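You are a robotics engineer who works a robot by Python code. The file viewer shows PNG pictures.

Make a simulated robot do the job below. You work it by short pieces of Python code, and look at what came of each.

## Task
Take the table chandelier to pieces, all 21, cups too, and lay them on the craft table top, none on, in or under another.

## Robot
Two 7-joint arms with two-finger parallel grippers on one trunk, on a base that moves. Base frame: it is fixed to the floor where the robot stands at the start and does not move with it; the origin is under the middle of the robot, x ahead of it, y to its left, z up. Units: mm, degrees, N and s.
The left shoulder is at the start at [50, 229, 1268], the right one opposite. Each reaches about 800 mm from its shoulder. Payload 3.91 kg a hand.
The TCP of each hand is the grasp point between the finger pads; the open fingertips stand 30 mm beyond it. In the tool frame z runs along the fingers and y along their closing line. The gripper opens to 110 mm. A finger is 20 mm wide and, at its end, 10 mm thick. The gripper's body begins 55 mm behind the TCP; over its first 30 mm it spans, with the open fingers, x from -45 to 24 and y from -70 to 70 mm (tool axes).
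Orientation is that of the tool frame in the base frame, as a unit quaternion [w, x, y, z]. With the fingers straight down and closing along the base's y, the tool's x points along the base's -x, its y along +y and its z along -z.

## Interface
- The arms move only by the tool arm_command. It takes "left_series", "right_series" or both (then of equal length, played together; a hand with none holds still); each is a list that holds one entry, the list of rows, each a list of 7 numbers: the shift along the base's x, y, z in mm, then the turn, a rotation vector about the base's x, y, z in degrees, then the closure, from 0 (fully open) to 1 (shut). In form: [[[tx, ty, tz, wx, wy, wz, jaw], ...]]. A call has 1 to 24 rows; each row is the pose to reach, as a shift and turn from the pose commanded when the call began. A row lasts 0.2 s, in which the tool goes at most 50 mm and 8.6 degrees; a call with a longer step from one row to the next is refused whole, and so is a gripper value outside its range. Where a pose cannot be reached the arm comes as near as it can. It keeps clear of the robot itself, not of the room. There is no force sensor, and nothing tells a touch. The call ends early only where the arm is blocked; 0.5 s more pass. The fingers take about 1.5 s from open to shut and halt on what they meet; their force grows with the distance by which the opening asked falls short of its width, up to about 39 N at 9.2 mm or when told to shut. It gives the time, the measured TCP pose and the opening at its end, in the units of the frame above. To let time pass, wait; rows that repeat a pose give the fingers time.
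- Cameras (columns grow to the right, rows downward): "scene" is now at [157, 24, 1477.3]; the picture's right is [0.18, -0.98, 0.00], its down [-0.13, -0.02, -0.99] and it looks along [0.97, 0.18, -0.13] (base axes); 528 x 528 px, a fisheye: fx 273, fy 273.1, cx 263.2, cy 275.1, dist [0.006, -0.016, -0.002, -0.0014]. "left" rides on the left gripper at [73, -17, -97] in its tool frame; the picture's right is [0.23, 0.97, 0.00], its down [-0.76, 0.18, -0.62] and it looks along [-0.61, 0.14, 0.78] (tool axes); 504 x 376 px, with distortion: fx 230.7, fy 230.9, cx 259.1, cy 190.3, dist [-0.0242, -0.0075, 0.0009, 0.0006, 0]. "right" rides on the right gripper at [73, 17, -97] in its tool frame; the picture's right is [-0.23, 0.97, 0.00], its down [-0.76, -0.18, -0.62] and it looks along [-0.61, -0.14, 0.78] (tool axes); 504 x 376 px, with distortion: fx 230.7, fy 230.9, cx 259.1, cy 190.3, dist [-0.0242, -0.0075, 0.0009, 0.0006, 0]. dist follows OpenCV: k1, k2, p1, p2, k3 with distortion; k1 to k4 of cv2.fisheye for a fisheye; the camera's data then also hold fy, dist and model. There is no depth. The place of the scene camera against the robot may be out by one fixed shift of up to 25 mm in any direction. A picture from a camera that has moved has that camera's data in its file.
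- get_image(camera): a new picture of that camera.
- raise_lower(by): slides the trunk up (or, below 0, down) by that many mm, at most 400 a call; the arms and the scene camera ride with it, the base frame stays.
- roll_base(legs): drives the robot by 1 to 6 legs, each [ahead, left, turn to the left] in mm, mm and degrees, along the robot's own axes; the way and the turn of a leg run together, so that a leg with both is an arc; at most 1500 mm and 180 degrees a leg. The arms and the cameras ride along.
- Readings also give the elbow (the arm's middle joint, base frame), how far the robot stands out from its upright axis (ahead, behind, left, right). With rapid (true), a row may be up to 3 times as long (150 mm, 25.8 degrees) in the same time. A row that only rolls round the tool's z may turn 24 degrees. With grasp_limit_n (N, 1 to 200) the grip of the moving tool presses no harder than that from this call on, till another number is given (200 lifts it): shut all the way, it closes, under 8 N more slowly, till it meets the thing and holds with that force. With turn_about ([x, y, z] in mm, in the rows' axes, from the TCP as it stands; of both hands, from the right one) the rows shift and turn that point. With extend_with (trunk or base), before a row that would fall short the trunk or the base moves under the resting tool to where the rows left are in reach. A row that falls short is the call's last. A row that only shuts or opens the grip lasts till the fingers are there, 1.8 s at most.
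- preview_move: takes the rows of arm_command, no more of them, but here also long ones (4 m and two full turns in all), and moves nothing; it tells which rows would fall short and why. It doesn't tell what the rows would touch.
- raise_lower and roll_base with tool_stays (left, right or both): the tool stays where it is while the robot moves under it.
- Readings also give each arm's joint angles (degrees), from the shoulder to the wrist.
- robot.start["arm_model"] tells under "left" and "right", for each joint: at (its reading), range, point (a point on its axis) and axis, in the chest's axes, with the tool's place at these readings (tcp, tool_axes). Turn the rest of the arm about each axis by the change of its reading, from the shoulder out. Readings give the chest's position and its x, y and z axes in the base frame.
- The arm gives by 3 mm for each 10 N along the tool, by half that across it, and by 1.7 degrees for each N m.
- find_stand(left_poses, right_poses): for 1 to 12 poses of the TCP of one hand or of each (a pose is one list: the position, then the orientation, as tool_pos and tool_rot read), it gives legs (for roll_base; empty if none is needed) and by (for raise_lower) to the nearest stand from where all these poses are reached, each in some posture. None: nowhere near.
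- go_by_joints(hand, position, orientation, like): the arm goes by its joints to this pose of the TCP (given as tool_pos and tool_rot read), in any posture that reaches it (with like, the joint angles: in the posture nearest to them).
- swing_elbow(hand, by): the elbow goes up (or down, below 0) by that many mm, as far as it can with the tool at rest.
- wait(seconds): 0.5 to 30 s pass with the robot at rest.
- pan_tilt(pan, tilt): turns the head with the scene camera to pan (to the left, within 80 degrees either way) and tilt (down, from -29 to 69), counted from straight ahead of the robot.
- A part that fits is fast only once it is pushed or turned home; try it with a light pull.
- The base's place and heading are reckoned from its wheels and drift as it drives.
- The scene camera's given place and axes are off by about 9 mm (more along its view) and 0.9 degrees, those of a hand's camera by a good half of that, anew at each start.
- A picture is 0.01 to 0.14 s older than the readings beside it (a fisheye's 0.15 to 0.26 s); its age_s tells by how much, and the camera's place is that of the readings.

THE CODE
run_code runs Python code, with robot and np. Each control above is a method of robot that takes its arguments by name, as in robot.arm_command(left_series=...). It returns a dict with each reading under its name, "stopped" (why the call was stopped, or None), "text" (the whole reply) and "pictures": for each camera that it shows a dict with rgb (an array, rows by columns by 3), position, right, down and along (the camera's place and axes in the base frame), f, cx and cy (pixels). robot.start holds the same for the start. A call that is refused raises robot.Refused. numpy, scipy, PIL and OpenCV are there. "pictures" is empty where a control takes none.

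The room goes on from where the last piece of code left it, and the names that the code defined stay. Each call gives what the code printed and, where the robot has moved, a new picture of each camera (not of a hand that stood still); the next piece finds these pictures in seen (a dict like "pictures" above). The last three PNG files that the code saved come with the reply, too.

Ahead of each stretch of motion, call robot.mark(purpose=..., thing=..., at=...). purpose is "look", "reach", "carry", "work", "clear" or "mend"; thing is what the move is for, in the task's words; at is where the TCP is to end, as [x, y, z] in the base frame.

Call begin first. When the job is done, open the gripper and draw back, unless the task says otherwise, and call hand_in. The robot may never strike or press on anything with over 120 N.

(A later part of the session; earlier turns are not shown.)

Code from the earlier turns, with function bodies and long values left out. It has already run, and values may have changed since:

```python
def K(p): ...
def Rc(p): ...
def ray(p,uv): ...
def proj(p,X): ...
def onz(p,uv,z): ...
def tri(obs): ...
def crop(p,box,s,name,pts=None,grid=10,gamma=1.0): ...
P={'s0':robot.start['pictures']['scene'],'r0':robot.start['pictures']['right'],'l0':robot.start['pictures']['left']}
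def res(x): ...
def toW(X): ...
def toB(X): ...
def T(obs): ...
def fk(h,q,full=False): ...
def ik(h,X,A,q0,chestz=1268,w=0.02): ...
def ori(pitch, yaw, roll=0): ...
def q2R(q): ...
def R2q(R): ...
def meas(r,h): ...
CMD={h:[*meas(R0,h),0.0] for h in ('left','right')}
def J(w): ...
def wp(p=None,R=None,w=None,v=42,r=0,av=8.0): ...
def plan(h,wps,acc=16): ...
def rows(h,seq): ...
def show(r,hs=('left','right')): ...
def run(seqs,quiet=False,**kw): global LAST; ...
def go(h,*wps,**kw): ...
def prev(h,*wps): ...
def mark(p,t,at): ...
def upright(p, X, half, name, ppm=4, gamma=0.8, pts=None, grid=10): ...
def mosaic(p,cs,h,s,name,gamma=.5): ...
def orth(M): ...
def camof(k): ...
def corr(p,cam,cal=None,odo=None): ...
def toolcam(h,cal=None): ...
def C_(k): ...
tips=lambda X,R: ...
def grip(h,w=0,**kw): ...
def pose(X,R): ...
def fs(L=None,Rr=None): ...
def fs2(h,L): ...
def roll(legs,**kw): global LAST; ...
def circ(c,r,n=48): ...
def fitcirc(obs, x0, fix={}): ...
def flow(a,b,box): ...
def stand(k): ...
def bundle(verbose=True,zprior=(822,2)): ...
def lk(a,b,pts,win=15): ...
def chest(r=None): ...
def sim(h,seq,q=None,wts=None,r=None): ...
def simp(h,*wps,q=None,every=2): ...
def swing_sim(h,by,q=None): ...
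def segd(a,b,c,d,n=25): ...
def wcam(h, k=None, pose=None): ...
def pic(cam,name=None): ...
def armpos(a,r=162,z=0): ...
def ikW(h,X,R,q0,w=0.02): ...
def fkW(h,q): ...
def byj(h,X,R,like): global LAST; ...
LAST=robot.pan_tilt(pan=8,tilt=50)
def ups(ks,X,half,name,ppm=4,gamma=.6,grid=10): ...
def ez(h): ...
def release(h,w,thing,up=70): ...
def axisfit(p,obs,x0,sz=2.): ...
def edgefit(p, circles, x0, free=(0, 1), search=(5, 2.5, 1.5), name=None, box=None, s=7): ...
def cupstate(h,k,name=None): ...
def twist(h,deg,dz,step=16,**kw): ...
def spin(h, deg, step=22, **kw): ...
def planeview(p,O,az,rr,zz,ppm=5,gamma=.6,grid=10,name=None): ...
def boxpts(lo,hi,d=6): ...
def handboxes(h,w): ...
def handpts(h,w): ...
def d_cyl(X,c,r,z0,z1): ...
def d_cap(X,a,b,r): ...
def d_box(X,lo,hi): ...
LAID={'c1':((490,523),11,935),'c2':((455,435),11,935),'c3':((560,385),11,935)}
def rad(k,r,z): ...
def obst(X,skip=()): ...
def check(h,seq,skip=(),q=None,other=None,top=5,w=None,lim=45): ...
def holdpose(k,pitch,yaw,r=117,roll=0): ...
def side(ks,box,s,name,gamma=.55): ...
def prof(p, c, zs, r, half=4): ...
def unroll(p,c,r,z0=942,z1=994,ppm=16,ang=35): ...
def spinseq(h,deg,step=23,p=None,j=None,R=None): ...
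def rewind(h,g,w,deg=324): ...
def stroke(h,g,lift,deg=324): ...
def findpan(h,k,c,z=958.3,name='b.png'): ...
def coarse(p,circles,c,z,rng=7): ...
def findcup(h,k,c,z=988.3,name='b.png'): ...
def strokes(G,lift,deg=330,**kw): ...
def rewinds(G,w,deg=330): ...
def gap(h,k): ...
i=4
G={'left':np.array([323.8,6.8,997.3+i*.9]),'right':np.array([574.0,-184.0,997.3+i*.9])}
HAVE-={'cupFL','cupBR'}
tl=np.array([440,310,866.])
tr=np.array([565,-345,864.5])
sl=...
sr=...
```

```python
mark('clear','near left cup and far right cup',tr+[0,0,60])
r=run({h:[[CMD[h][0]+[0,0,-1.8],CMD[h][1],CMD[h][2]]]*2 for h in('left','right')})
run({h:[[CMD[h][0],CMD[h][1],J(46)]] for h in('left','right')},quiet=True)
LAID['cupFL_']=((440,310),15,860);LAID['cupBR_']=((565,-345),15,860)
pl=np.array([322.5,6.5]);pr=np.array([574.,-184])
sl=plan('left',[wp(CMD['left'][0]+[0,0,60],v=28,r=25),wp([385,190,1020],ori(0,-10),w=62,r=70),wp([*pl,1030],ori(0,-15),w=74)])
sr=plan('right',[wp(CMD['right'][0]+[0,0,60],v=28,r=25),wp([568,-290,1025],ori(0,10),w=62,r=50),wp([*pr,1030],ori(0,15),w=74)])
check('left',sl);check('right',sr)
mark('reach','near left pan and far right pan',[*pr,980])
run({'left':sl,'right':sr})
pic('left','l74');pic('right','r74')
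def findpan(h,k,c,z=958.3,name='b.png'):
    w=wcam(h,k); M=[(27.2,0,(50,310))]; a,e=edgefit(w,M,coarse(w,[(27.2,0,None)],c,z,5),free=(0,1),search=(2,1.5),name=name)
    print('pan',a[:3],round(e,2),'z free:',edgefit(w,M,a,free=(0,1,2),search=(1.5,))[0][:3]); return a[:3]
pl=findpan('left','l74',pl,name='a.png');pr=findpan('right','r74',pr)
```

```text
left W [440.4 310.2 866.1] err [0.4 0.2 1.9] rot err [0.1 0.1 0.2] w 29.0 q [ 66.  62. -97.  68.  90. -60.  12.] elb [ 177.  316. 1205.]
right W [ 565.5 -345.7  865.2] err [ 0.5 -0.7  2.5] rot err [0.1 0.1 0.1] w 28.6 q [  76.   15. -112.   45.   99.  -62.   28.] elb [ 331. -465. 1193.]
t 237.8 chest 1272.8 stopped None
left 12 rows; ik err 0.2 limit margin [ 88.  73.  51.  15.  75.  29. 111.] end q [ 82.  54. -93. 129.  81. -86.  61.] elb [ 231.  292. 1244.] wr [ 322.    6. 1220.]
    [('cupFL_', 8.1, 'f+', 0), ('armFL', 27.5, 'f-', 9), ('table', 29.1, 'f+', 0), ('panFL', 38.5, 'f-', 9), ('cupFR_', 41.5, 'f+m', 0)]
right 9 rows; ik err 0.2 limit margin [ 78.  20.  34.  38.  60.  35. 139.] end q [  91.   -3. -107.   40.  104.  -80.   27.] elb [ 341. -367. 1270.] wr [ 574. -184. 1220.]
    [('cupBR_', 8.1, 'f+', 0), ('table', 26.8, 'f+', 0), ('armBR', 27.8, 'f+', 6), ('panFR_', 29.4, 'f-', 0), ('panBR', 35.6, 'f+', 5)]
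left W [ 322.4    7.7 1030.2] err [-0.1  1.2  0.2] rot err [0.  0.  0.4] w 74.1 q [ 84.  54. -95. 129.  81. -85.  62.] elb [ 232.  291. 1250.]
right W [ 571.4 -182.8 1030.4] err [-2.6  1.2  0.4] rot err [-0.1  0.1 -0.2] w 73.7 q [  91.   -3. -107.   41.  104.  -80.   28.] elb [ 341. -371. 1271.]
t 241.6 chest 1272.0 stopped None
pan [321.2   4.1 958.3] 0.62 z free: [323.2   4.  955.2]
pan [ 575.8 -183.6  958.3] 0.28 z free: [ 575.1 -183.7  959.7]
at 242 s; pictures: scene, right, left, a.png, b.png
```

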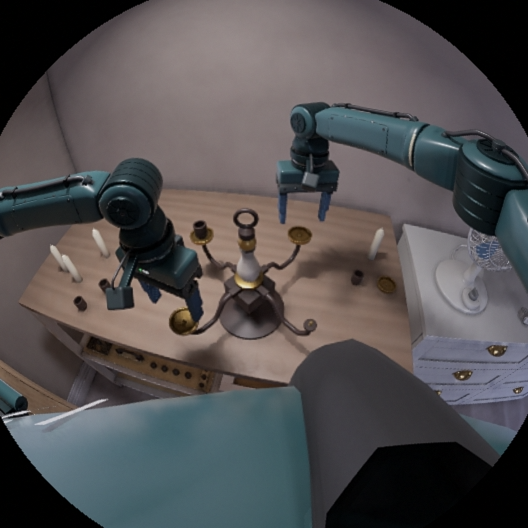

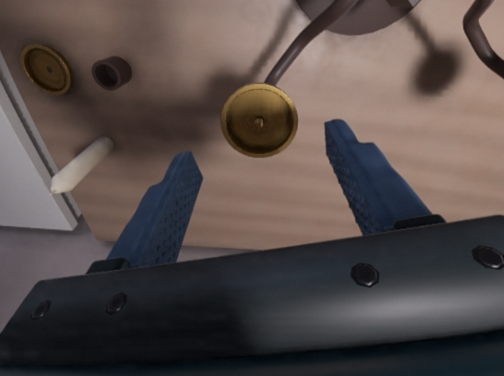

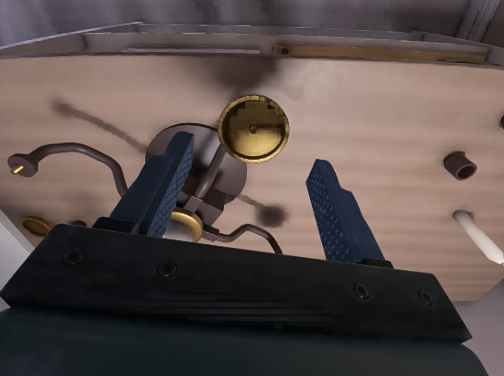

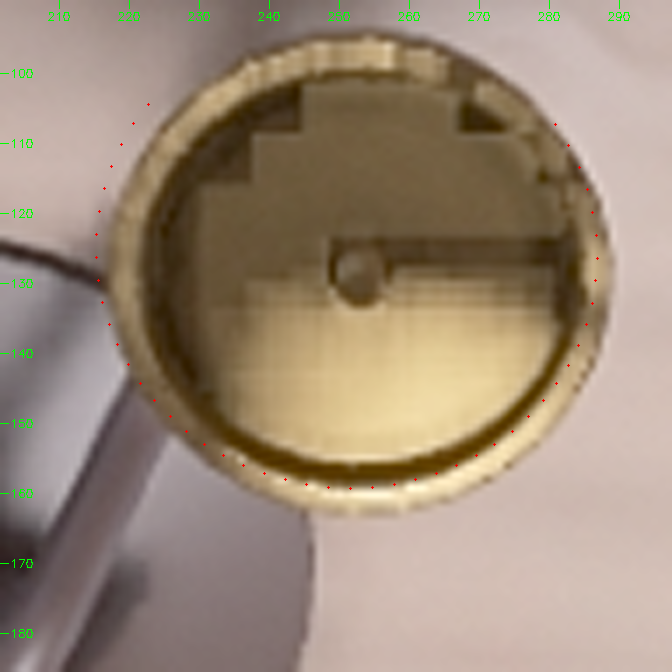

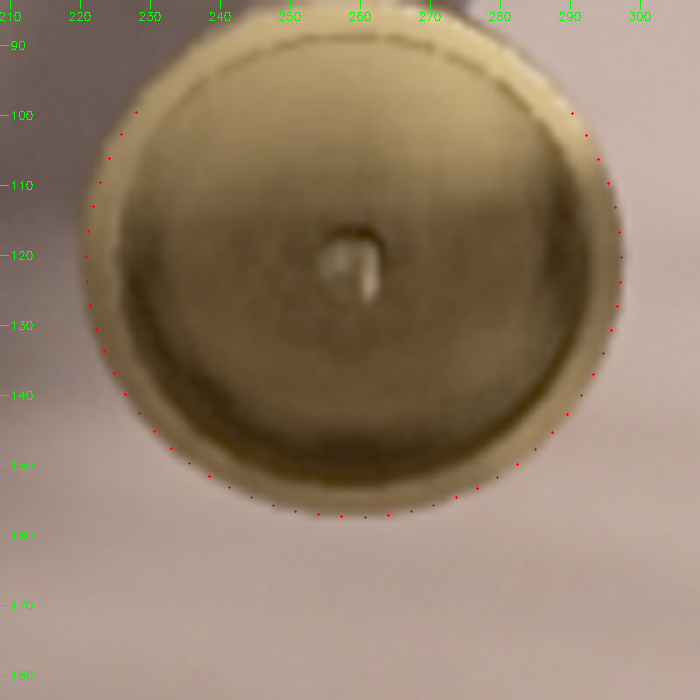

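```python
w=wcam('left','l74'); c0=toW(onz(w,(253,130),958.3)); a,e=edgefit(w,[(27.2,0,(50,310))],[*c0,0],free=(0,1),search=(1.5,1.2)); print(a,e, edgefit(w,[(27.2,0,(50,310))],a,free=(0,1,2),search=(1.5,))[0])
gl=np.array([a[0],a[1],979.3]); gr=np.array([575.2,-183.6,980.])
mark('reach','near left pan and far right pan',gr)
run({'left':plan('left',[wp(gl+[0,0,22],v=22,r=8),wp(gl,w=68,v=14)]),'right':plan('right',[wp(gr+[0,0,22],v=22,r=8),wp(gr,w=68,v=14)])})
run({h:[[CMD[h][0],CMD[h][1],1.]] for h in('left','right')},grasp_limit_n=20)
pic('left','l75');pic('right','r75')
mark('carry','near left pan and far right pan',gr+[0,0,18])
run({h:plan(h,[wp(CMD[h][0]+[0,0,18],v=7)]) for h in('left','right')})
pic('left','l76');pic('right','r76')
side(['l75','l76'],(170,60,350,240),3.5,'a.png',gamma=.7);side(['r75','r76'],(170,60,350,240),3.5,'b.png',gamma=.7)
```

```text
[321.3   6.  958.3   0. ] 0.5457754894438968 [323.    5.7 955.    0. ]
left W [320.    6.3 980.2] err [-1.3  0.3  0.9] rot err [-0.1  0.2  0.4] w 67.4 q [ 78.  53. -98. 127.  73. -80.  62.] elb [ 234.  288. 1225.]
right W [ 574.  -181.9  979.9] err [-1.2  1.7 -0.1] rot err [-0.2  0.2 -0.2] w 67.4 q [  85.   -6. -107.   35.  101.  -76.   25.] elb [ 338. -355. 1239.]
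t 242.9 chest 1272.1 stopped None
left W [320.    6.2 980. ] err [-1.3  0.1  0.7] rot err [-0.1  0.2  0.4] w 54.7 q [ 78.  53. -98. 127.  73. -80.  62.] elb [ 234.  288. 1225.]
right W [ 574.  -181.9  979.8] err [-1.2  1.7 -0.2] rot err [-0.1  0.1 -0.2] w 54.4 q [  85.   -6. -107.   35.  101.  -76.   25.] elb [ 338. -355. 1239.]
t 243.9 chest 1272.0 stopped None
left W [320.2   2.7 998.9] err [-1.1 -3.4  1.6] rot err [-0.1  0.2  0.4] w 54.7 q [ 80.  53. -96. 128.  76. -82.  62.] elb [ 232.  290. 1233.]
right W [ 575.5 -184.3  997.2] err [ 0.3 -0.7 -0.8] rot err [-0.2  0.2 -0.2] w 54.4 q [  87.   -5. -109.   37.  103.  -77.   26.] elb [ 341. -361. 1248.]
t 245.0 chest 1272.4 stopped None
at 245 s; pictures: scene, right, left, a.png, b.png
```

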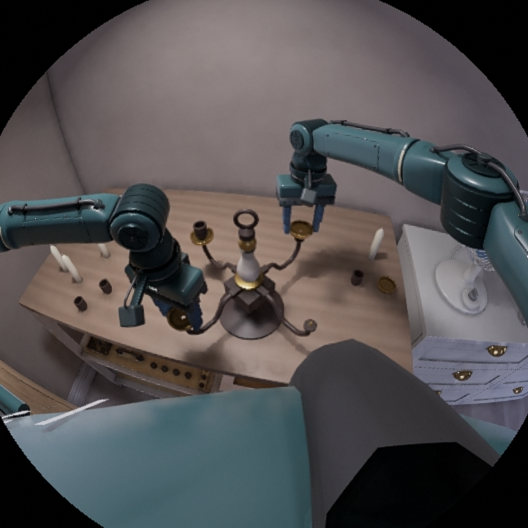

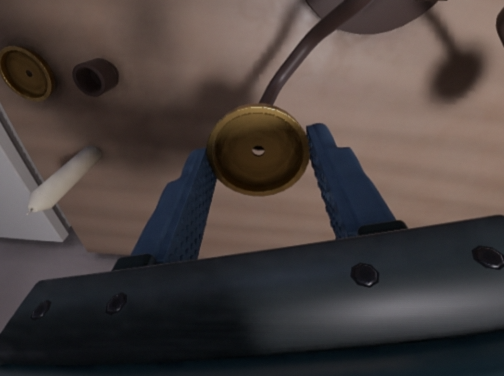

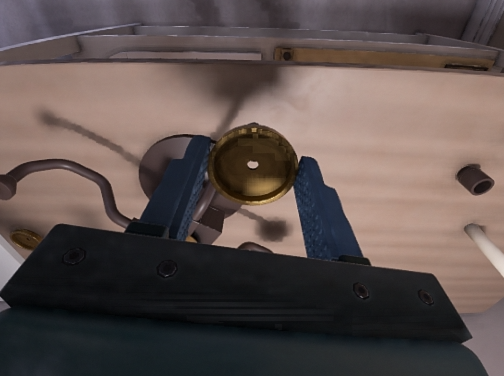

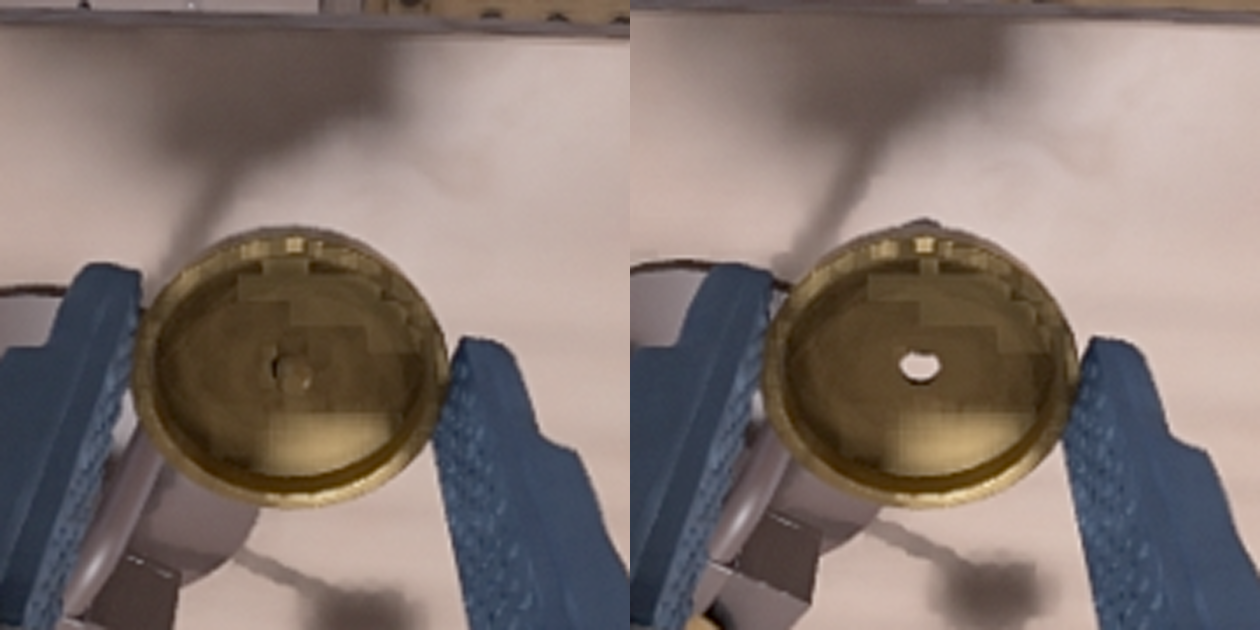

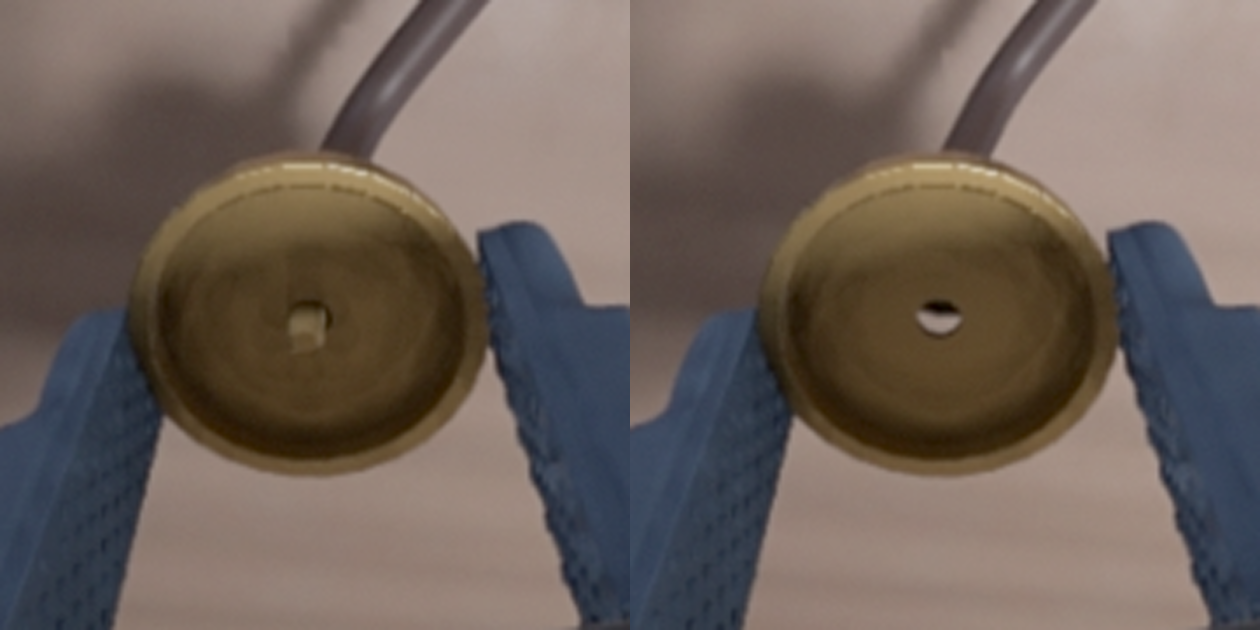

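```python
HAVE-={'panFL','panBR'}
tl=np.array([515,262,851.5]); tr=np.array([485,-425,850.5])
sl=plan('left',[wp([324,18,1010],v=15,r=10),wp([440,215,995],ori(0,0),r=70,v=36),wp(tl+[0,0,45],ori(0,15),r=30,v=32),wp(tl+[0,0,9],v=18),wp(tl,v=4)])
sr=plan('right',[wp([572,-196,1010],v=15,r=10),wp([520,-360,985],ori(0,8),r=70,v=36),wp(tr+[0,0,45],ori(0,0),r=30,v=32),wp(tr+[0,0,9],v=18),wp(tr,v=4)])
check('left',sl,w=55);check('right',sr,w=55)
```

```text
left 17 rows; ik err 0.1 limit margin [ 89.  68.  51.  16.  72.  32. 113.] end q [ 66.  45. -95.  48.  92. -63.  19.] elb [ 247.  259. 1177.] wr [ 515.  262. 1042.]
    [('table', -0.5, 'f+', 16), ('armFL', 8.9, 'f-', 1), ('c3', 36.9, 'body', 13), ('cupFL_', 39.5, 'f+', 11)]
right 15 rows; ik err 0.2 limit margin [ 77.  21.  27.  40.  61.  38. 129.] end q [  80.   36. -120.   75.   91.  -54.   41.] elb [ 290. -570. 1217.] wr [ 485. -425. 1040.]
    [('table', -1.5, 'f+', 14), ('armBR', 7.6, 'f+', 1), ('panFR_', 44.9, 'f-', 12)]
at 245 s; pictures: none, as the robot has not moved
```

```python
def clear_ok(h,seq,w=None,skip=('table',),m=6):
    for X,R,j in seq:
        hp,_=handpts(h,w if w is not None else 110*(1-j))
        for k,v in obst(X+hp@R.T,skip).items():
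            if v.min()<m: raise RuntimeError(f'{h} {k} {v.min():.1f}')
clear_ok('left',sl[1:],55);clear_ok('right',sr[1:],55)
mark('carry','near left pan and far right pan',tr)
run({'left':sl,'right':sr})
pic('left','l77');pic('right','r77');
```

```text
left W [513.2 262.4 851.7] err [-1.8  0.4  0.2] rot err [-0.   0.1  0.5] w 54.7 q [ 65.  45. -92.  48.  90. -64.  19.] elb [ 246.  258. 1176.]
right W [ 486.3 -424.7  851.4] err [1.3 0.3 0.9] rot err [ 0.  -0.1 -0. ] w 54.4 q [  80.   35. -119.   75.   90.  -54.   41.] elb [ 290. -570. 1216.]
t 248.9 chest 1275.3 stopped None
at 249 s; pictures: scene, right, left
```

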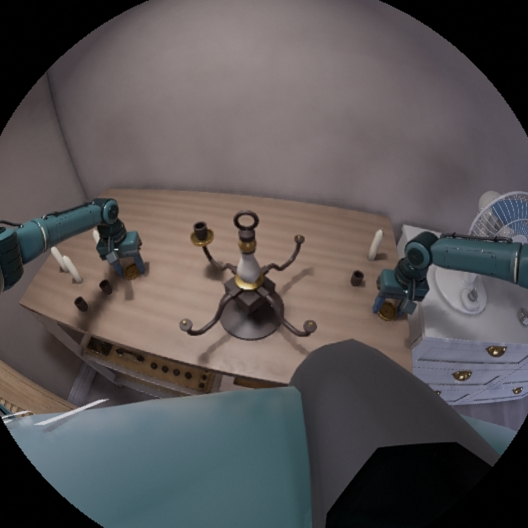

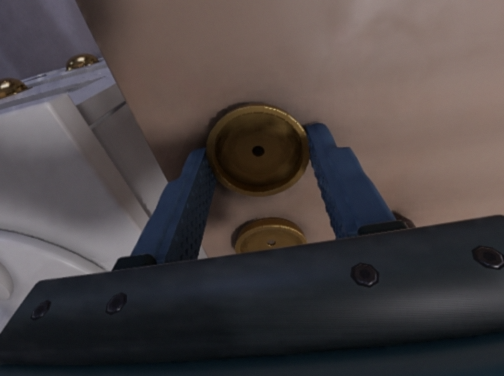

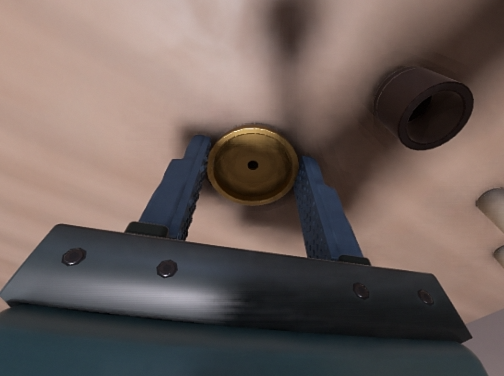

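```python
mark('clear','near left pan and far right pan',tr+[0,0,80])
run({h:[[CMD[h][0]+[0,0,-.7],CMD[h][1],J(68)]] for h in('left','right')},quiet=True)
LAID['panFL_']=((514,262),28,834);LAID['panBR_']=((486,-425),28,834)
B=np.array([542,38.5])
for yw in(-190,-200):
    sl=plan('left',[wp(CMD['left'][0]+[0,0,70],v=28,r=25),wp([530,150,1040],ori(0,-85),w=56,r=60,av=18),wp([*B,1045],ori(0,yw),w=46,av=18)])
    check('left',sl)
```

```text
left 17 rows; ik err 0.1 limit margin [83. 58. 55. 49. 75. 29. 22.] end q [  87.   35.  -92.   74.   88.  -86. -150.] elb [ 299.  215. 1259.] wr [ 542.   38. 1235.]
    [('panFL_', 6.9, 'f+', 0), ('table', 15.9, 'f+', 0), ('cupBL', 25.1, 'f+', 12), ('c3', 36.9, 'body', 0), ('cupFL_', 37.4, 'f+m', 0)]
left 18 rows; ik err 0.2 limit margin [83. 58. 55. 49. 75. 30. 12.] end q [  87.   35.  -92.   74.   88.  -85. -160.] elb [ 299.  215. 1259.] wr [ 542.   38. 1235.]
    [('panFL_', 6.6, 'f+', 0), ('table', 15.3, 'f+', 0), ('cupBL', 25.1, 'f+', 12), ('c3', 36.9, 'body', 0), ('cupFL_', 37.4, 'f+m', 0)]
at 249 s; pictures: scene, right, left
```

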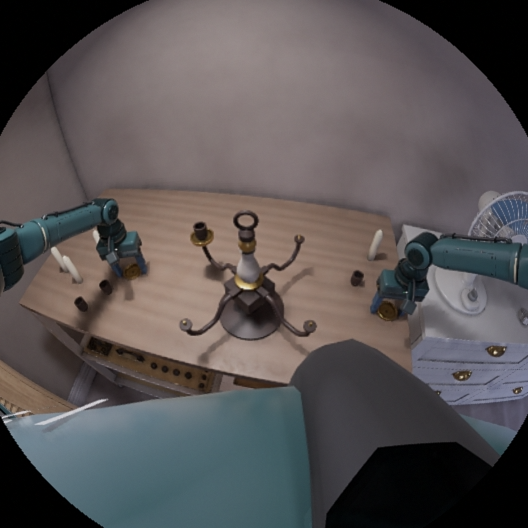

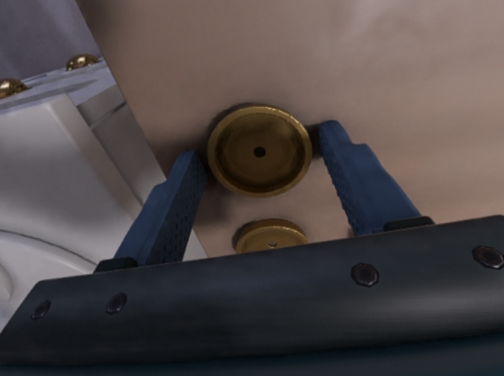

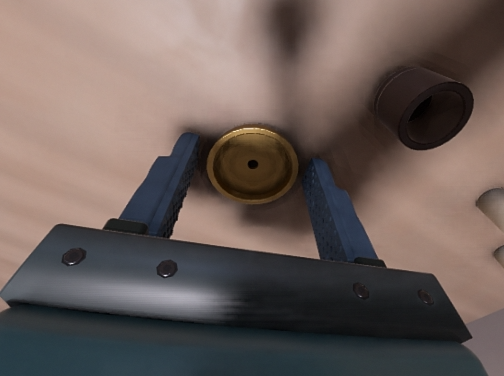

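```python
sl=plan('left',[wp(CMD['left'][0]+[0,0,70],v=28,r=25),wp([530,150,1040],ori(0,-88),w=56,r=60,av=18),wp([*B,1045],ori(0,-206),w=46,av=18)])
sr=plan('right',[wp(CMD['right'][0]+[0,0,70],v=28,r=25),wp([450,-290,1140],ori(0,-60),w=56,v=30)])
clear_ok('left',sl[1:]);clear_ok('right',sr[1:])
mark('reach','far left cup',[*B,997])
run({'left':sl,'right':sr},rapid=True)
pic('left','l78'); cb=findcup('left','l78',B)
go('left',wp([cb[0],cb[1],997],w=42,v=16))
pic('left','l79'); cb=findcup('left','l79',cb,name='a.png')
```

```text
left W [ 541.5   38.1 1045.3] err [-0.5 -0.4  0.3] rot err [-0.2 -0.2  0.3] w 46.8 q [  88.   35.  -93.   75.   89.  -85. -166.] elb [ 298.  215. 1260.]
right W [ 450.  -287.6 1138.3] err [-0.   2.4 -1.7] rot err [-0.2  0.1  0.1] w 56.0 q [ 112.   30. -109.   96.  108.  -81.  122.] elb [ 294. -540. 1373.]
t 253.8 chest 1271.5 stopped None
cup [544.3  37.2 988.3] 0.19 z free [545.2  36.9 990.3]
left W [544.2  35.  997.2] err [-0.1 -2.2  0.2] rot err [-0.2 -0.2  0.5] w 41.8 q [  83.   33.  -95.   72.   88.  -80. -167.] elb [ 302.  204. 1242.]
t 255.3 chest 1273.1 stopped None
cup [542.9  37.7 988.3] 0.14 z free [543.1  37.7 988.6]
at 255 s; pictures: scene, right, left, b.png, a.png
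```

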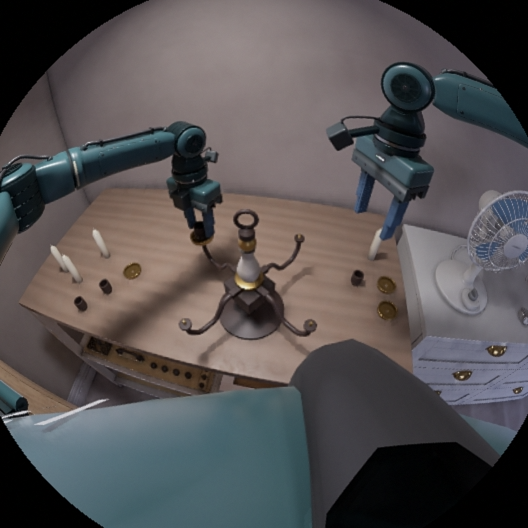

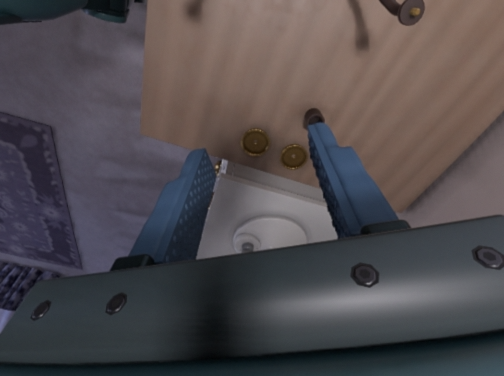

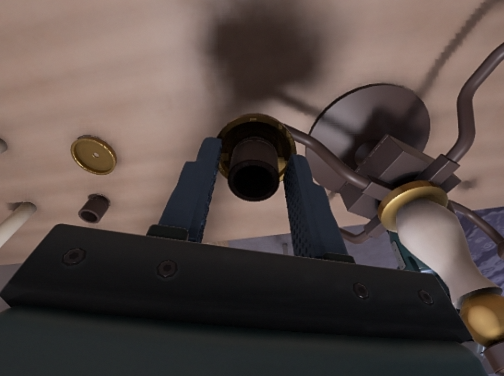

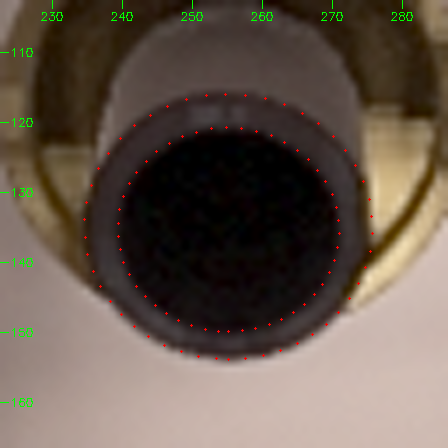

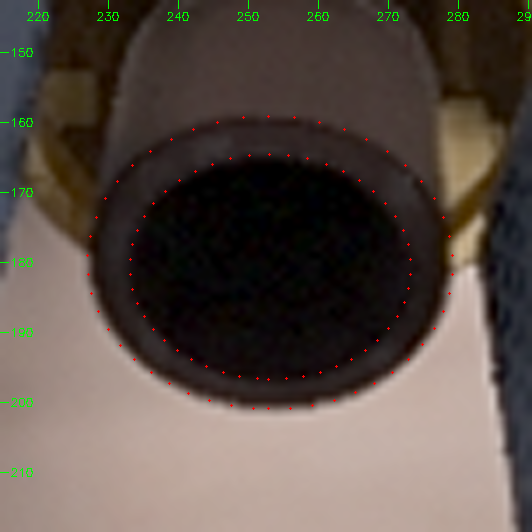

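```python
for i in range(5):
    G={'left':np.array([543.2,37.6,997.3+i*.9])}
    mark('work','far left cup',G['left'])
    if i: rewinds(G,42)
    strokes(G,5 if i==4 else 0,deg=200 if i==4 else 330,grasp_limit_n=200)
    pic('left','l80_%d'%i); gap('left','l80_%d'%i)
    assert np.linalg.norm(meas(LAST,'left')[0]-CMD['left'][0])<5
side(['l80_3','l80_4'],(190,70,325,215),4.5,'a.png')
```

```text
left W [542.2  36.4 998.6] err [-1.  -1.2  1.3] rot err [-0.5  0.6  0.6] w 28.3 q [ 80.  34. -89.  72.  84. -83. 163.] elb [ 301.  209. 1229.]
t 259.6 chest 1273.8 stopped None
l80_0 cup in tool [-0.8 -0.1 10. ] pan in tool [-0.5 -0.1 40.1] 0.24
left W [ 542.    36.  1000.2] err [-1.2 -1.6  2. ] rot err [-0.5  0.7  0.2] w 28.4 q [ 80.  34. -89.  72.  84. -84. 163.] elb [ 298.  206. 1229.]
t 267.8 chest 1273.2 stopped None
l80_1 cup in tool [-0.2 -0.2 10. ] pan in tool [ 0.2 -0.  41. ] 0.23
left W [ 543.1   36.9 1000.5] err [-0.1 -0.7  1.4] rot err [-0.4  0.6  0.1] w 28.4 q [ 80.  34. -89.  72.  84. -83. 162.] elb [ 298.  206. 1230.]
t 276.6 chest 1273.3 stopped None
l80_2 cup in tool [ 0.3 -0.1 10.3] pan in tool [ 0.9 -0.1 41.7] 0.22
left W [ 542.3   37.8 1000. ] err [-0.9  0.2  0. ] rot err [-0.9  0.5  0.3] w 28.4 q [ 80.  34. -89.  72.  84. -83. 163.] elb [ 299.  208. 1227.]
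t 285.0 chest 1276.9 stopped None
l80_3 cup in tool [ 0.6 -0.2  8.7] pan in tool [ 0.8 -0.1 41.4] 0.12
left W [ 542.6   36.8 1006.1] err [-0.6 -0.8  0.2] rot err [0.1 0.2 0.2] w 28.3 q [ 82.  34. -92.  72.  86. -82.  33.] elb [ 299.  207. 1241.]
t 292.4 chest 1276.4 stopped None
l80_4 cup in tool [ 1.8 -0.4  8.1] pan in tool [ 1.3 -1.3 46.4] 0.27
at 292 s; pictures: scene, left, a.png
```

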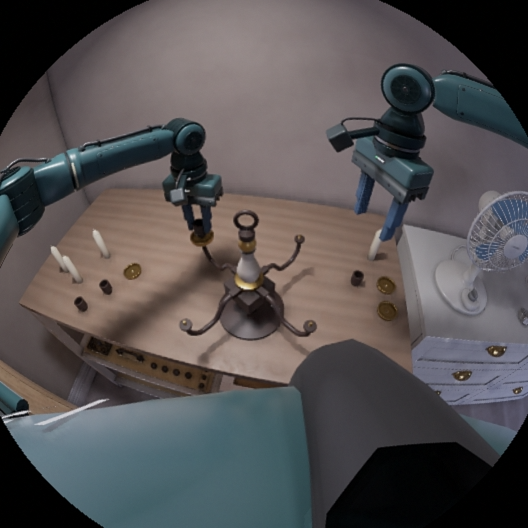

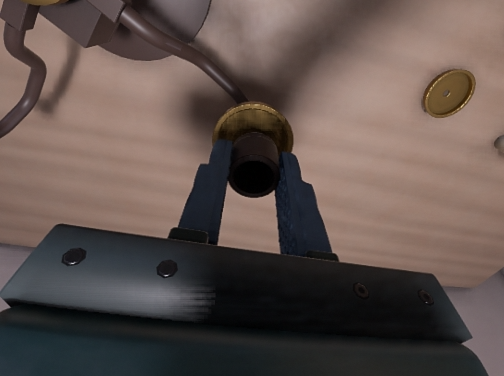

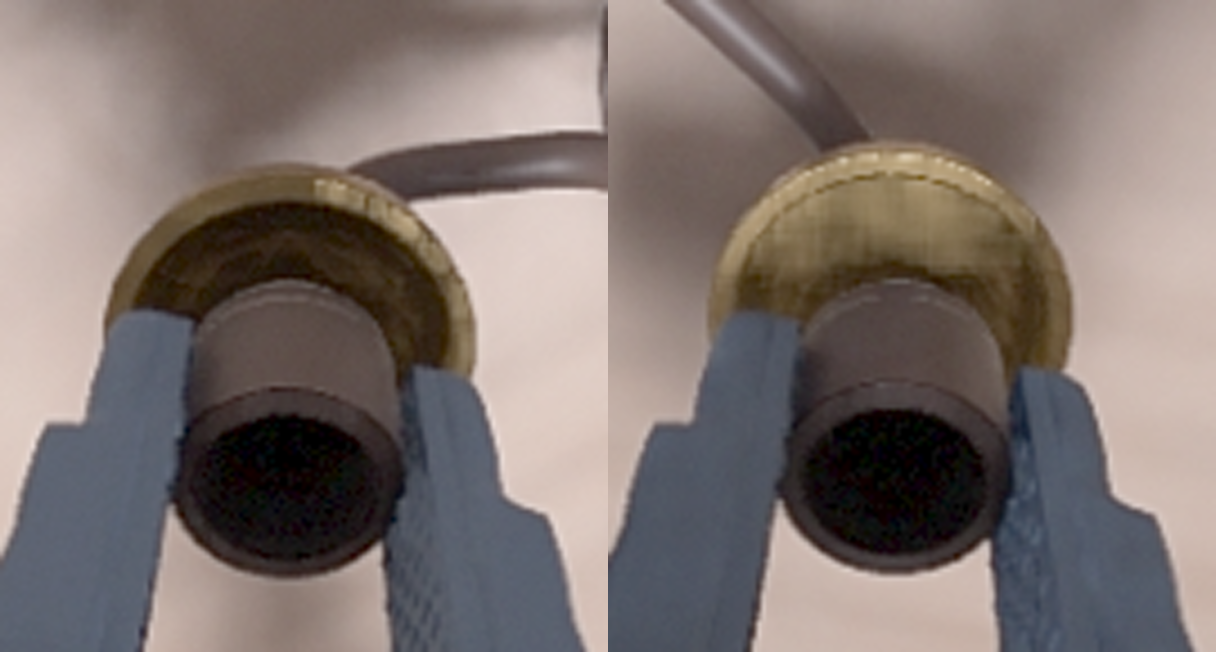

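```python
HAVE-={'cupBL'}
tl=np.array([372,280,864.8]); p0=CMD['left'][0]
sl=plan('left',[wp(p0+[0,0,10],v=6),wp(p0+[-3,8,26],v=15,r=10),wp([420,220,1000],ori(0,5),r=70),wp(tl+[0,0,50],ori(0,10),r=35),wp(tl+[0,0,10],v=20),wp(tl,v=4)])
check('left',sl,w=29); clear_ok('left',sl,29)
mark('carry','far left cup',tl)
run({'left':sl}); pic('left','l81')
assert LAST['left_width']>26
release('left',46,'far left cup'); LAID['cupBL_']=((372,280),15,860)
pl=np.array([543,37.5])
sl=plan('left',[wp(CMD['left'][0]+[0,0,60],v=28,r=25),wp([470,150,1020],ori(0,5),w=62,r=70),wp([*pl,1030],ori(0,0),w=74)])
clear_ok('left',sl[1:])
mark('reach','far left pan',[*pl,980])
run({'left':sl}); pic('left','l82')
def findpan(h,k,c,z=958.3,name='b.png'):
    w=wcam(h,k); M=[(27.2,0,(50,310))]; a,e=edgefit(w,M,coarse(w,[(27.2,0,None),(23.5,0,None)],c,z,5),free=(0,1),search=(2,1.5),name=name)
    print('pan',a[:3],round(e,2),'z free:',edgefit(w,M,a,free=(0,1,2),search=(1.5,))[0][:3]); return a[:3]
pl=findpan('left','l82',pl)
```

```text
left 17 rows; ik err 0.2 limit margin [ 86.  57.  46.  46.  77.  31. 136.] end q [  65.   73. -101.   89.   82.  -56.   29.] elb [ 133.  343. 1226.] wr [ 372.  280. 1055.]
    [('table', 12.8, 'f+', 16), ('armBL', 14.6, 'f+', 0), ('panBL', 22.7, 'f+', 0), ('cupFR_', 38.2, 'f+m', 16)]
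left W [370.5 278.9 865.6] err [-1.5 -1.1  0.8] rot err [-0.1  0.3  0.4] w 28.3 q [ 64.  73. -99.  90.  82. -57.  30.] elb [ 128.  345. 1222.]
t 296.0 chest 1274.0 stopped None
left W [ 541.7   37.5 1030.9] err [-1.3 -0.   0.9] rot err [0.1 0.  0.5] w 74.3 q [ 85.  35. -92.  74.  87. -85.  40.] elb [ 298.  213. 1246.]
t 299.9 chest 1270.5 stopped None
pan [544.3  36.2 958.3] 0.22 z free: [543.   36.1 960.3]
at 300 s; pictures: scene, left, b.png
```

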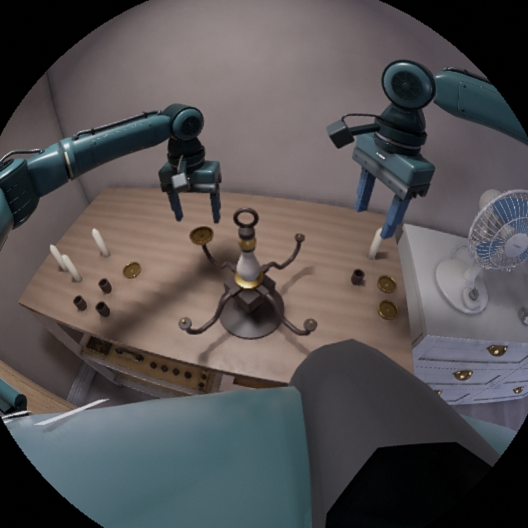

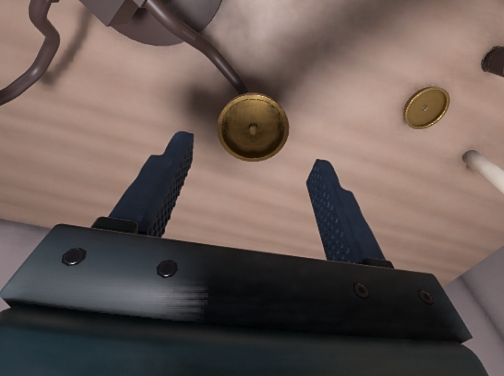

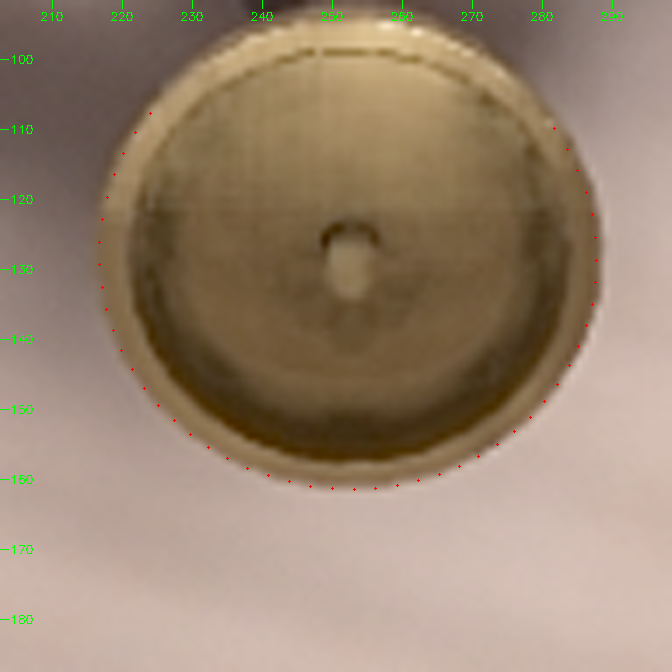

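```python
gl=np.array([543.5,36.5,980.3])
go('left',wp(gl+[0,0,22],v=22,r=8),wp(gl,w=68,v=14)); grip('left',0,grasp_limit_n=20)
mark('carry','far left pan',[442,222,851.5])
go('left',wp(gl+[0,0,18],v=7)); pic('left','l83'); assert 52<LAST['left_width']<57
HAVE-={'panBL'}
tl=np.array([442,222,851.3])
sl=plan('left',[wp([540,48,1010],v=15,r=10),wp([460,195,985],ori(0,5),r=60,v=36),wp(tl+[0,0,45],ori(0,8),r=30,v=32),wp(tl+[0,0,9],v=18),wp(tl,v=4)])
clear_ok('left',sl[1:],55)
p=C_('s27'); pic('scene','s83'); crop(C_('s83'),(220,195,275,265),12,'b.png',gamma=.7)
ctr=np.array([448.3,-88.7])
sr=plan('right',[wp([448,-150,1170],ori(0,-85),r=30),wp([*ctr,1160],ori(0,-92),w=56,v=25)])
check('right',sr,other=[tl,ori(0,8),.5]); clear_ok('right',sr,m=12)
run({'left':sl,'right':[list(CMD['right'])]*6+sr})
pic('right','r84');pic('left','l84')
crop(P['r84'],(200,60,320,190),7,'a.png',gamma=.6,pts=proj(wcam('right','r84'),toB([[*ctr,1111],[*ctr,1090.5],[*ctr,1060],[*ctr,1039]])))
```

```text
left W [543.5  35.7 979.4] err [-0.  -0.8 -0.9] rot err [0.1 0.1 0.5] w 68.0 q [ 81.  33. -94.  70.  86. -79.  39.] elb [ 300.  204. 1227.]
t 301.2 chest 1270.5 stopped None
left W [543.4  35.8 979.3] err [-0.1 -0.7 -1. ] rot err [0.1 0.1 0.5] w 54.1 q [ 81.  33. -94.  70.  86. -79.  39.] elb [ 300.  204. 1227.]
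t 302.2 chest 1270.5 stopped None
left W [543.2  36.5 999.4] err [-0.3  0.   1.1] rot err [0.1 0.1 0.5] w 54.1 q [ 83.  33. -93.  72.  86. -82.  40.] elb [ 300.  208. 1235.]
t 303.1 chest 1270.5 stopped None
right 8 rows; ik err 0.1 limit margin [56. 18. 38. 49. 46. 33. 12.] end q [ 112.   -5. -107.   68.  118.  -82.  160.] elb [ 320. -358. 1382.] wr [ 448.  -89. 1350.]
    [('finial', 19.3, 'f+', 7)]
left W [440.8 221.2 853. ] err [-1.2 -0.8  1.7] rot err [0.1 0.4 0. ] w 54.1 q [ 65.  58. -97.  78.  82. -60.  31.] elb [ 199.  308. 1195.]
right W [ 449.6  -89.3 1159.2] err [ 1.3 -0.6 -0.8] rot err [-0.1 -0.1 -0.1] w 56.0 q [ 111.   -5. -107.   68.  117.  -82.  160.] elb [ 322. -357. 1382.]
t 306.4 chest 1275.3 stopped None
at 306 s; pictures: scene, right, left, b.png, a.png
```

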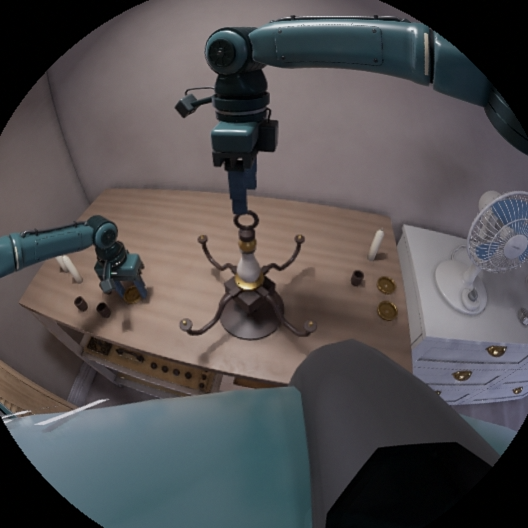

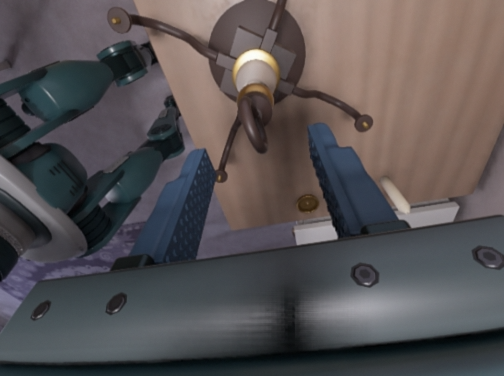

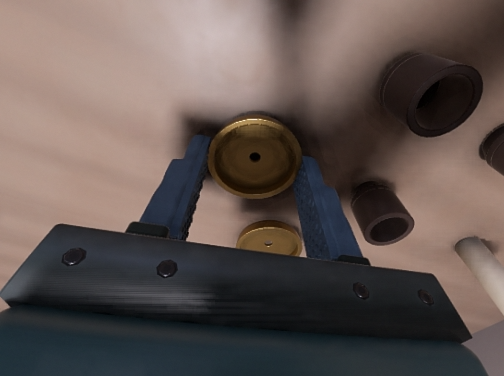

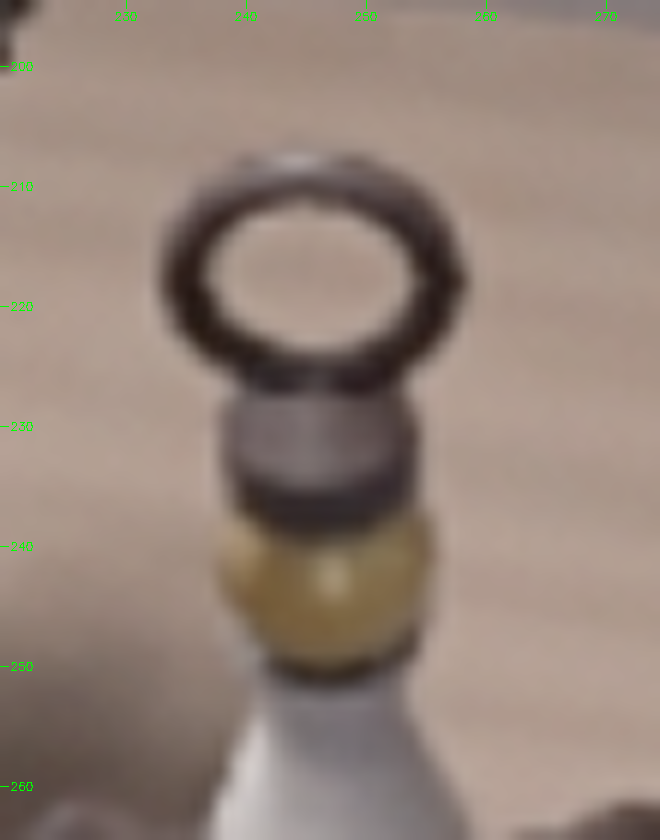

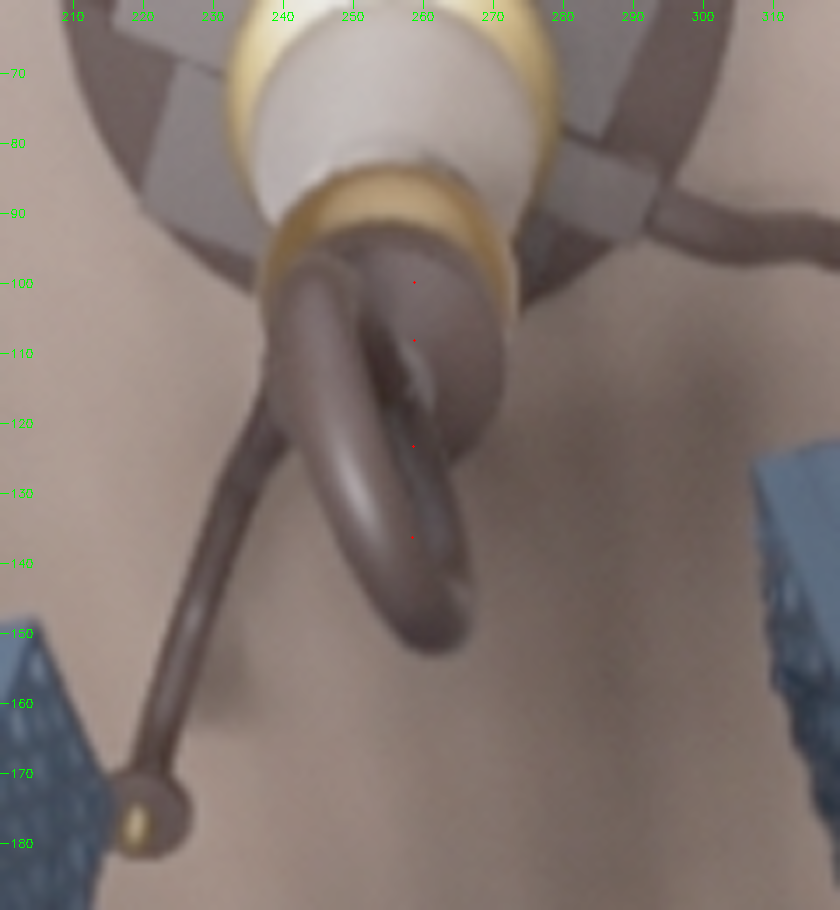

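```python
release('left',68,'far left pan'); LAID['panBL_']=((441,221),28,834)
go('left',wp(CMD['left'][0]+[0,0,70],v=28,r=25),wp([420,150,1080],ori(0,-10),w=56,v=32))
w=wcam('right','r84'); c0=toW(onz(w,(254.8,109.5),1065.3)); a,e=edgefit(w,[(13.6,0,(-170,-40))],[*c0,0],free=(0,1),search=(1.5,)); print(c0,a,e)
print(toW(onz(w,(255,101),1039.5)), toW(onz(w,(255.7,73),946)))
A=toW(onz(w,[(245.3,103),(261.5,146.5)],1095)); d=A[1]-A[0]; print(A,np.degrees(np.arctan2(d[1],d[0])))
for k,uv in (('FL',(115.5,20.5)),('BR',(361.5,125.5)),('FR',(218.8,177.5))): print(k,toW(onz(w,uv,958)))
```

```text
left W [ 420.1  150.2 1081.2] err [0.1 0.2 1.2] rot err [0.2 0.3 0.4] w 55.6 q [ 88.  66. -88. 106.  89. -91.  31.] elb [ 180.  326. 1269.]
t 309.4 chest 1272.5 stopped None
[ 445.6  -87.1 1065.3] [ 445.6  -87.9 1065.3    0. ] 0.36815791477839227
[ 444.9  -88.7 1039.5] [445.1 -85.6 946. ]
[[ 444.2  -71.3 1095. ]
 [ 446.2 -104.5 1095. ]] -86.46720065630616
FL [320.7   4.7 958. ]
BR [ 563.1 -180.2  958. ]
FR [ 351.1 -210.2  958. ]
at 309 s; pictures: scene, left
```

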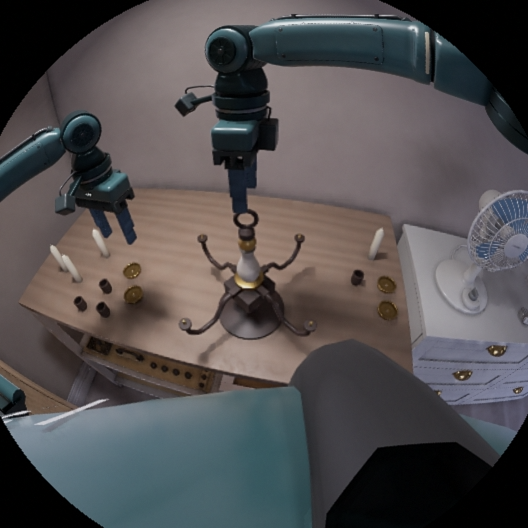

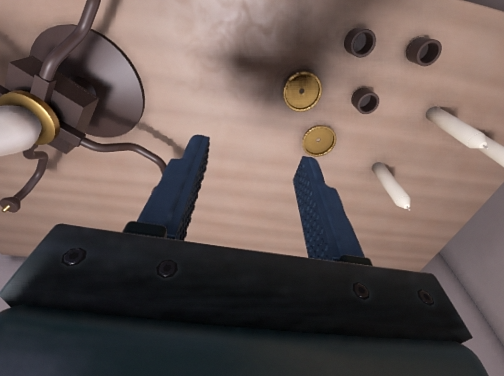

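```python
gf=np.array([445.8,-87.7,1085.])
mark('reach','ring finial',gf)
go('right',wp(gf+[0,0,55],ori(0,-100),v=18,r=5),wp(gf,w=54,v=18))
pic('right','r85'); w=wcam('right','r85')
crop(P['r85'],(190,80,330,250),6,'a.png',gamma=.6,pts=proj(w,toB(np.vstack([circ([*gf[:2],1065.3],13.6),circ([*gf[:2],1054.5],13.6)]))))
print(robot.preview_move(right_series=rows('right',spinseq('right',360)))['text'])
```

```text
right W [ 446.1  -87.1 1084.6] err [ 0.3  0.6 -0.4] rot err [ 0.   0.  -0.1] w 53.9 q [ 106.   -6. -113.   71.  115.  -73.  170.] elb [ 332. -355. 1353.]
t 311.0 chest 1272.9 stopped None
right hand would fall short: row 9, 10, 11, 12, 13, 14, 15, 16 (row 9: the arm would meet the robot's body; short by 0.0 mm and 147.0 degrees; another posture of the arm reaches the last pose; with extend_with the robot looks for a place from which the rows are in reach)
at 311 s; pictures: scene, right, a.png
```

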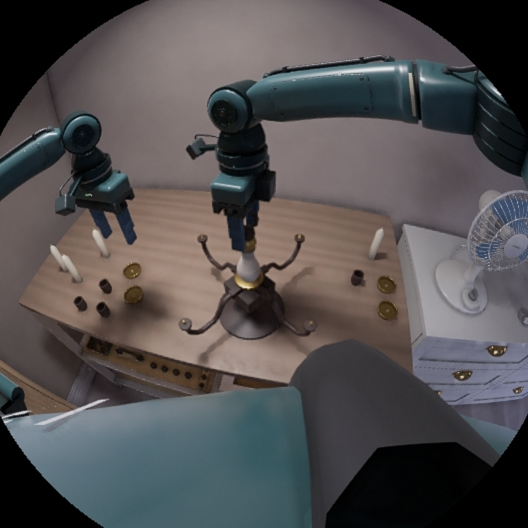

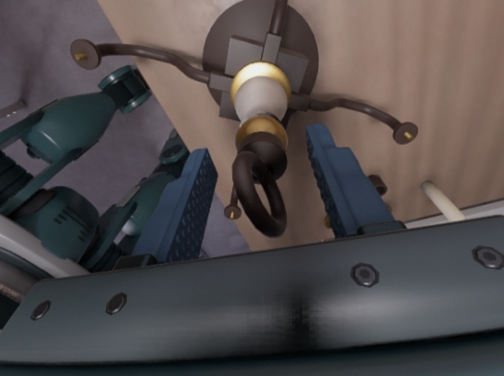

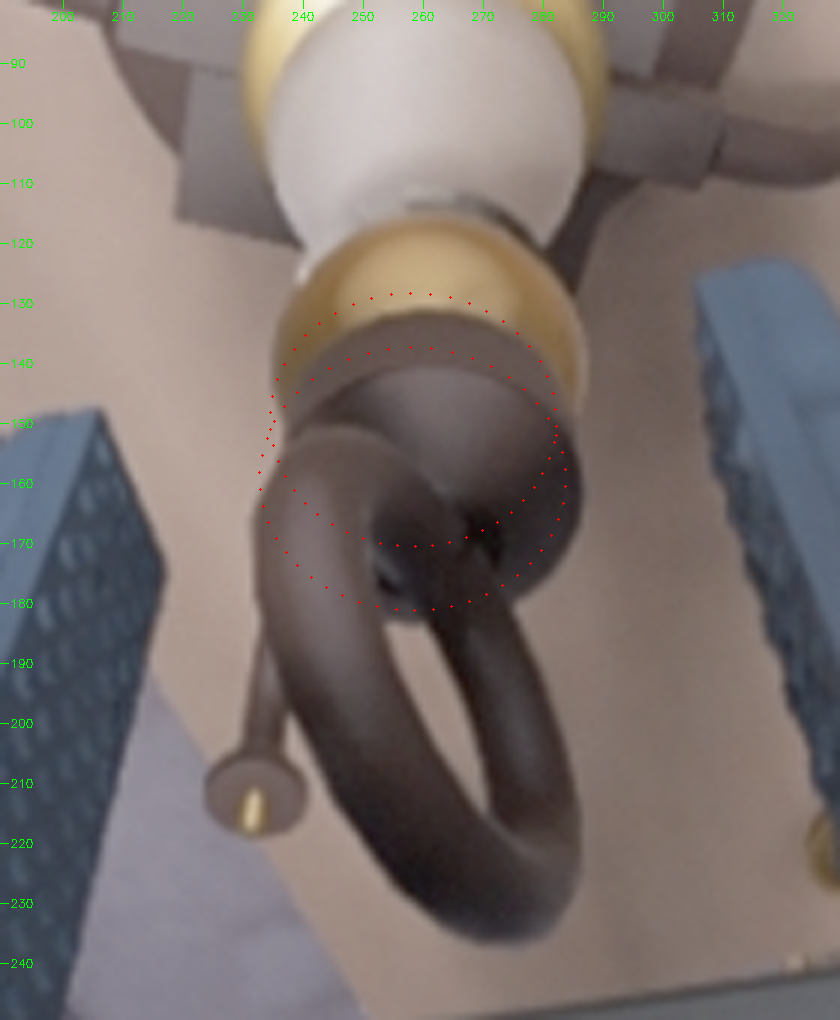

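```python
import inspect
from PIL import Image
for c,n in (('scene','s86'),('left','l86'),('right','r86')):
    p=pic(c,n)
    Image.fromarray(P[n]['rgb']).resize((P[n]['rgb'].shape[1]*2,P[n]['rgb'].shape[0]*2),Image.LANCZOS).save(n+'_big.png')
print(LAST["right joints allow a turn about the tool's z of"])
```

```text
[0.0, -340.0]
at 311 s; pictures: s86_big.png, l86_big.png, r86_big.png
```

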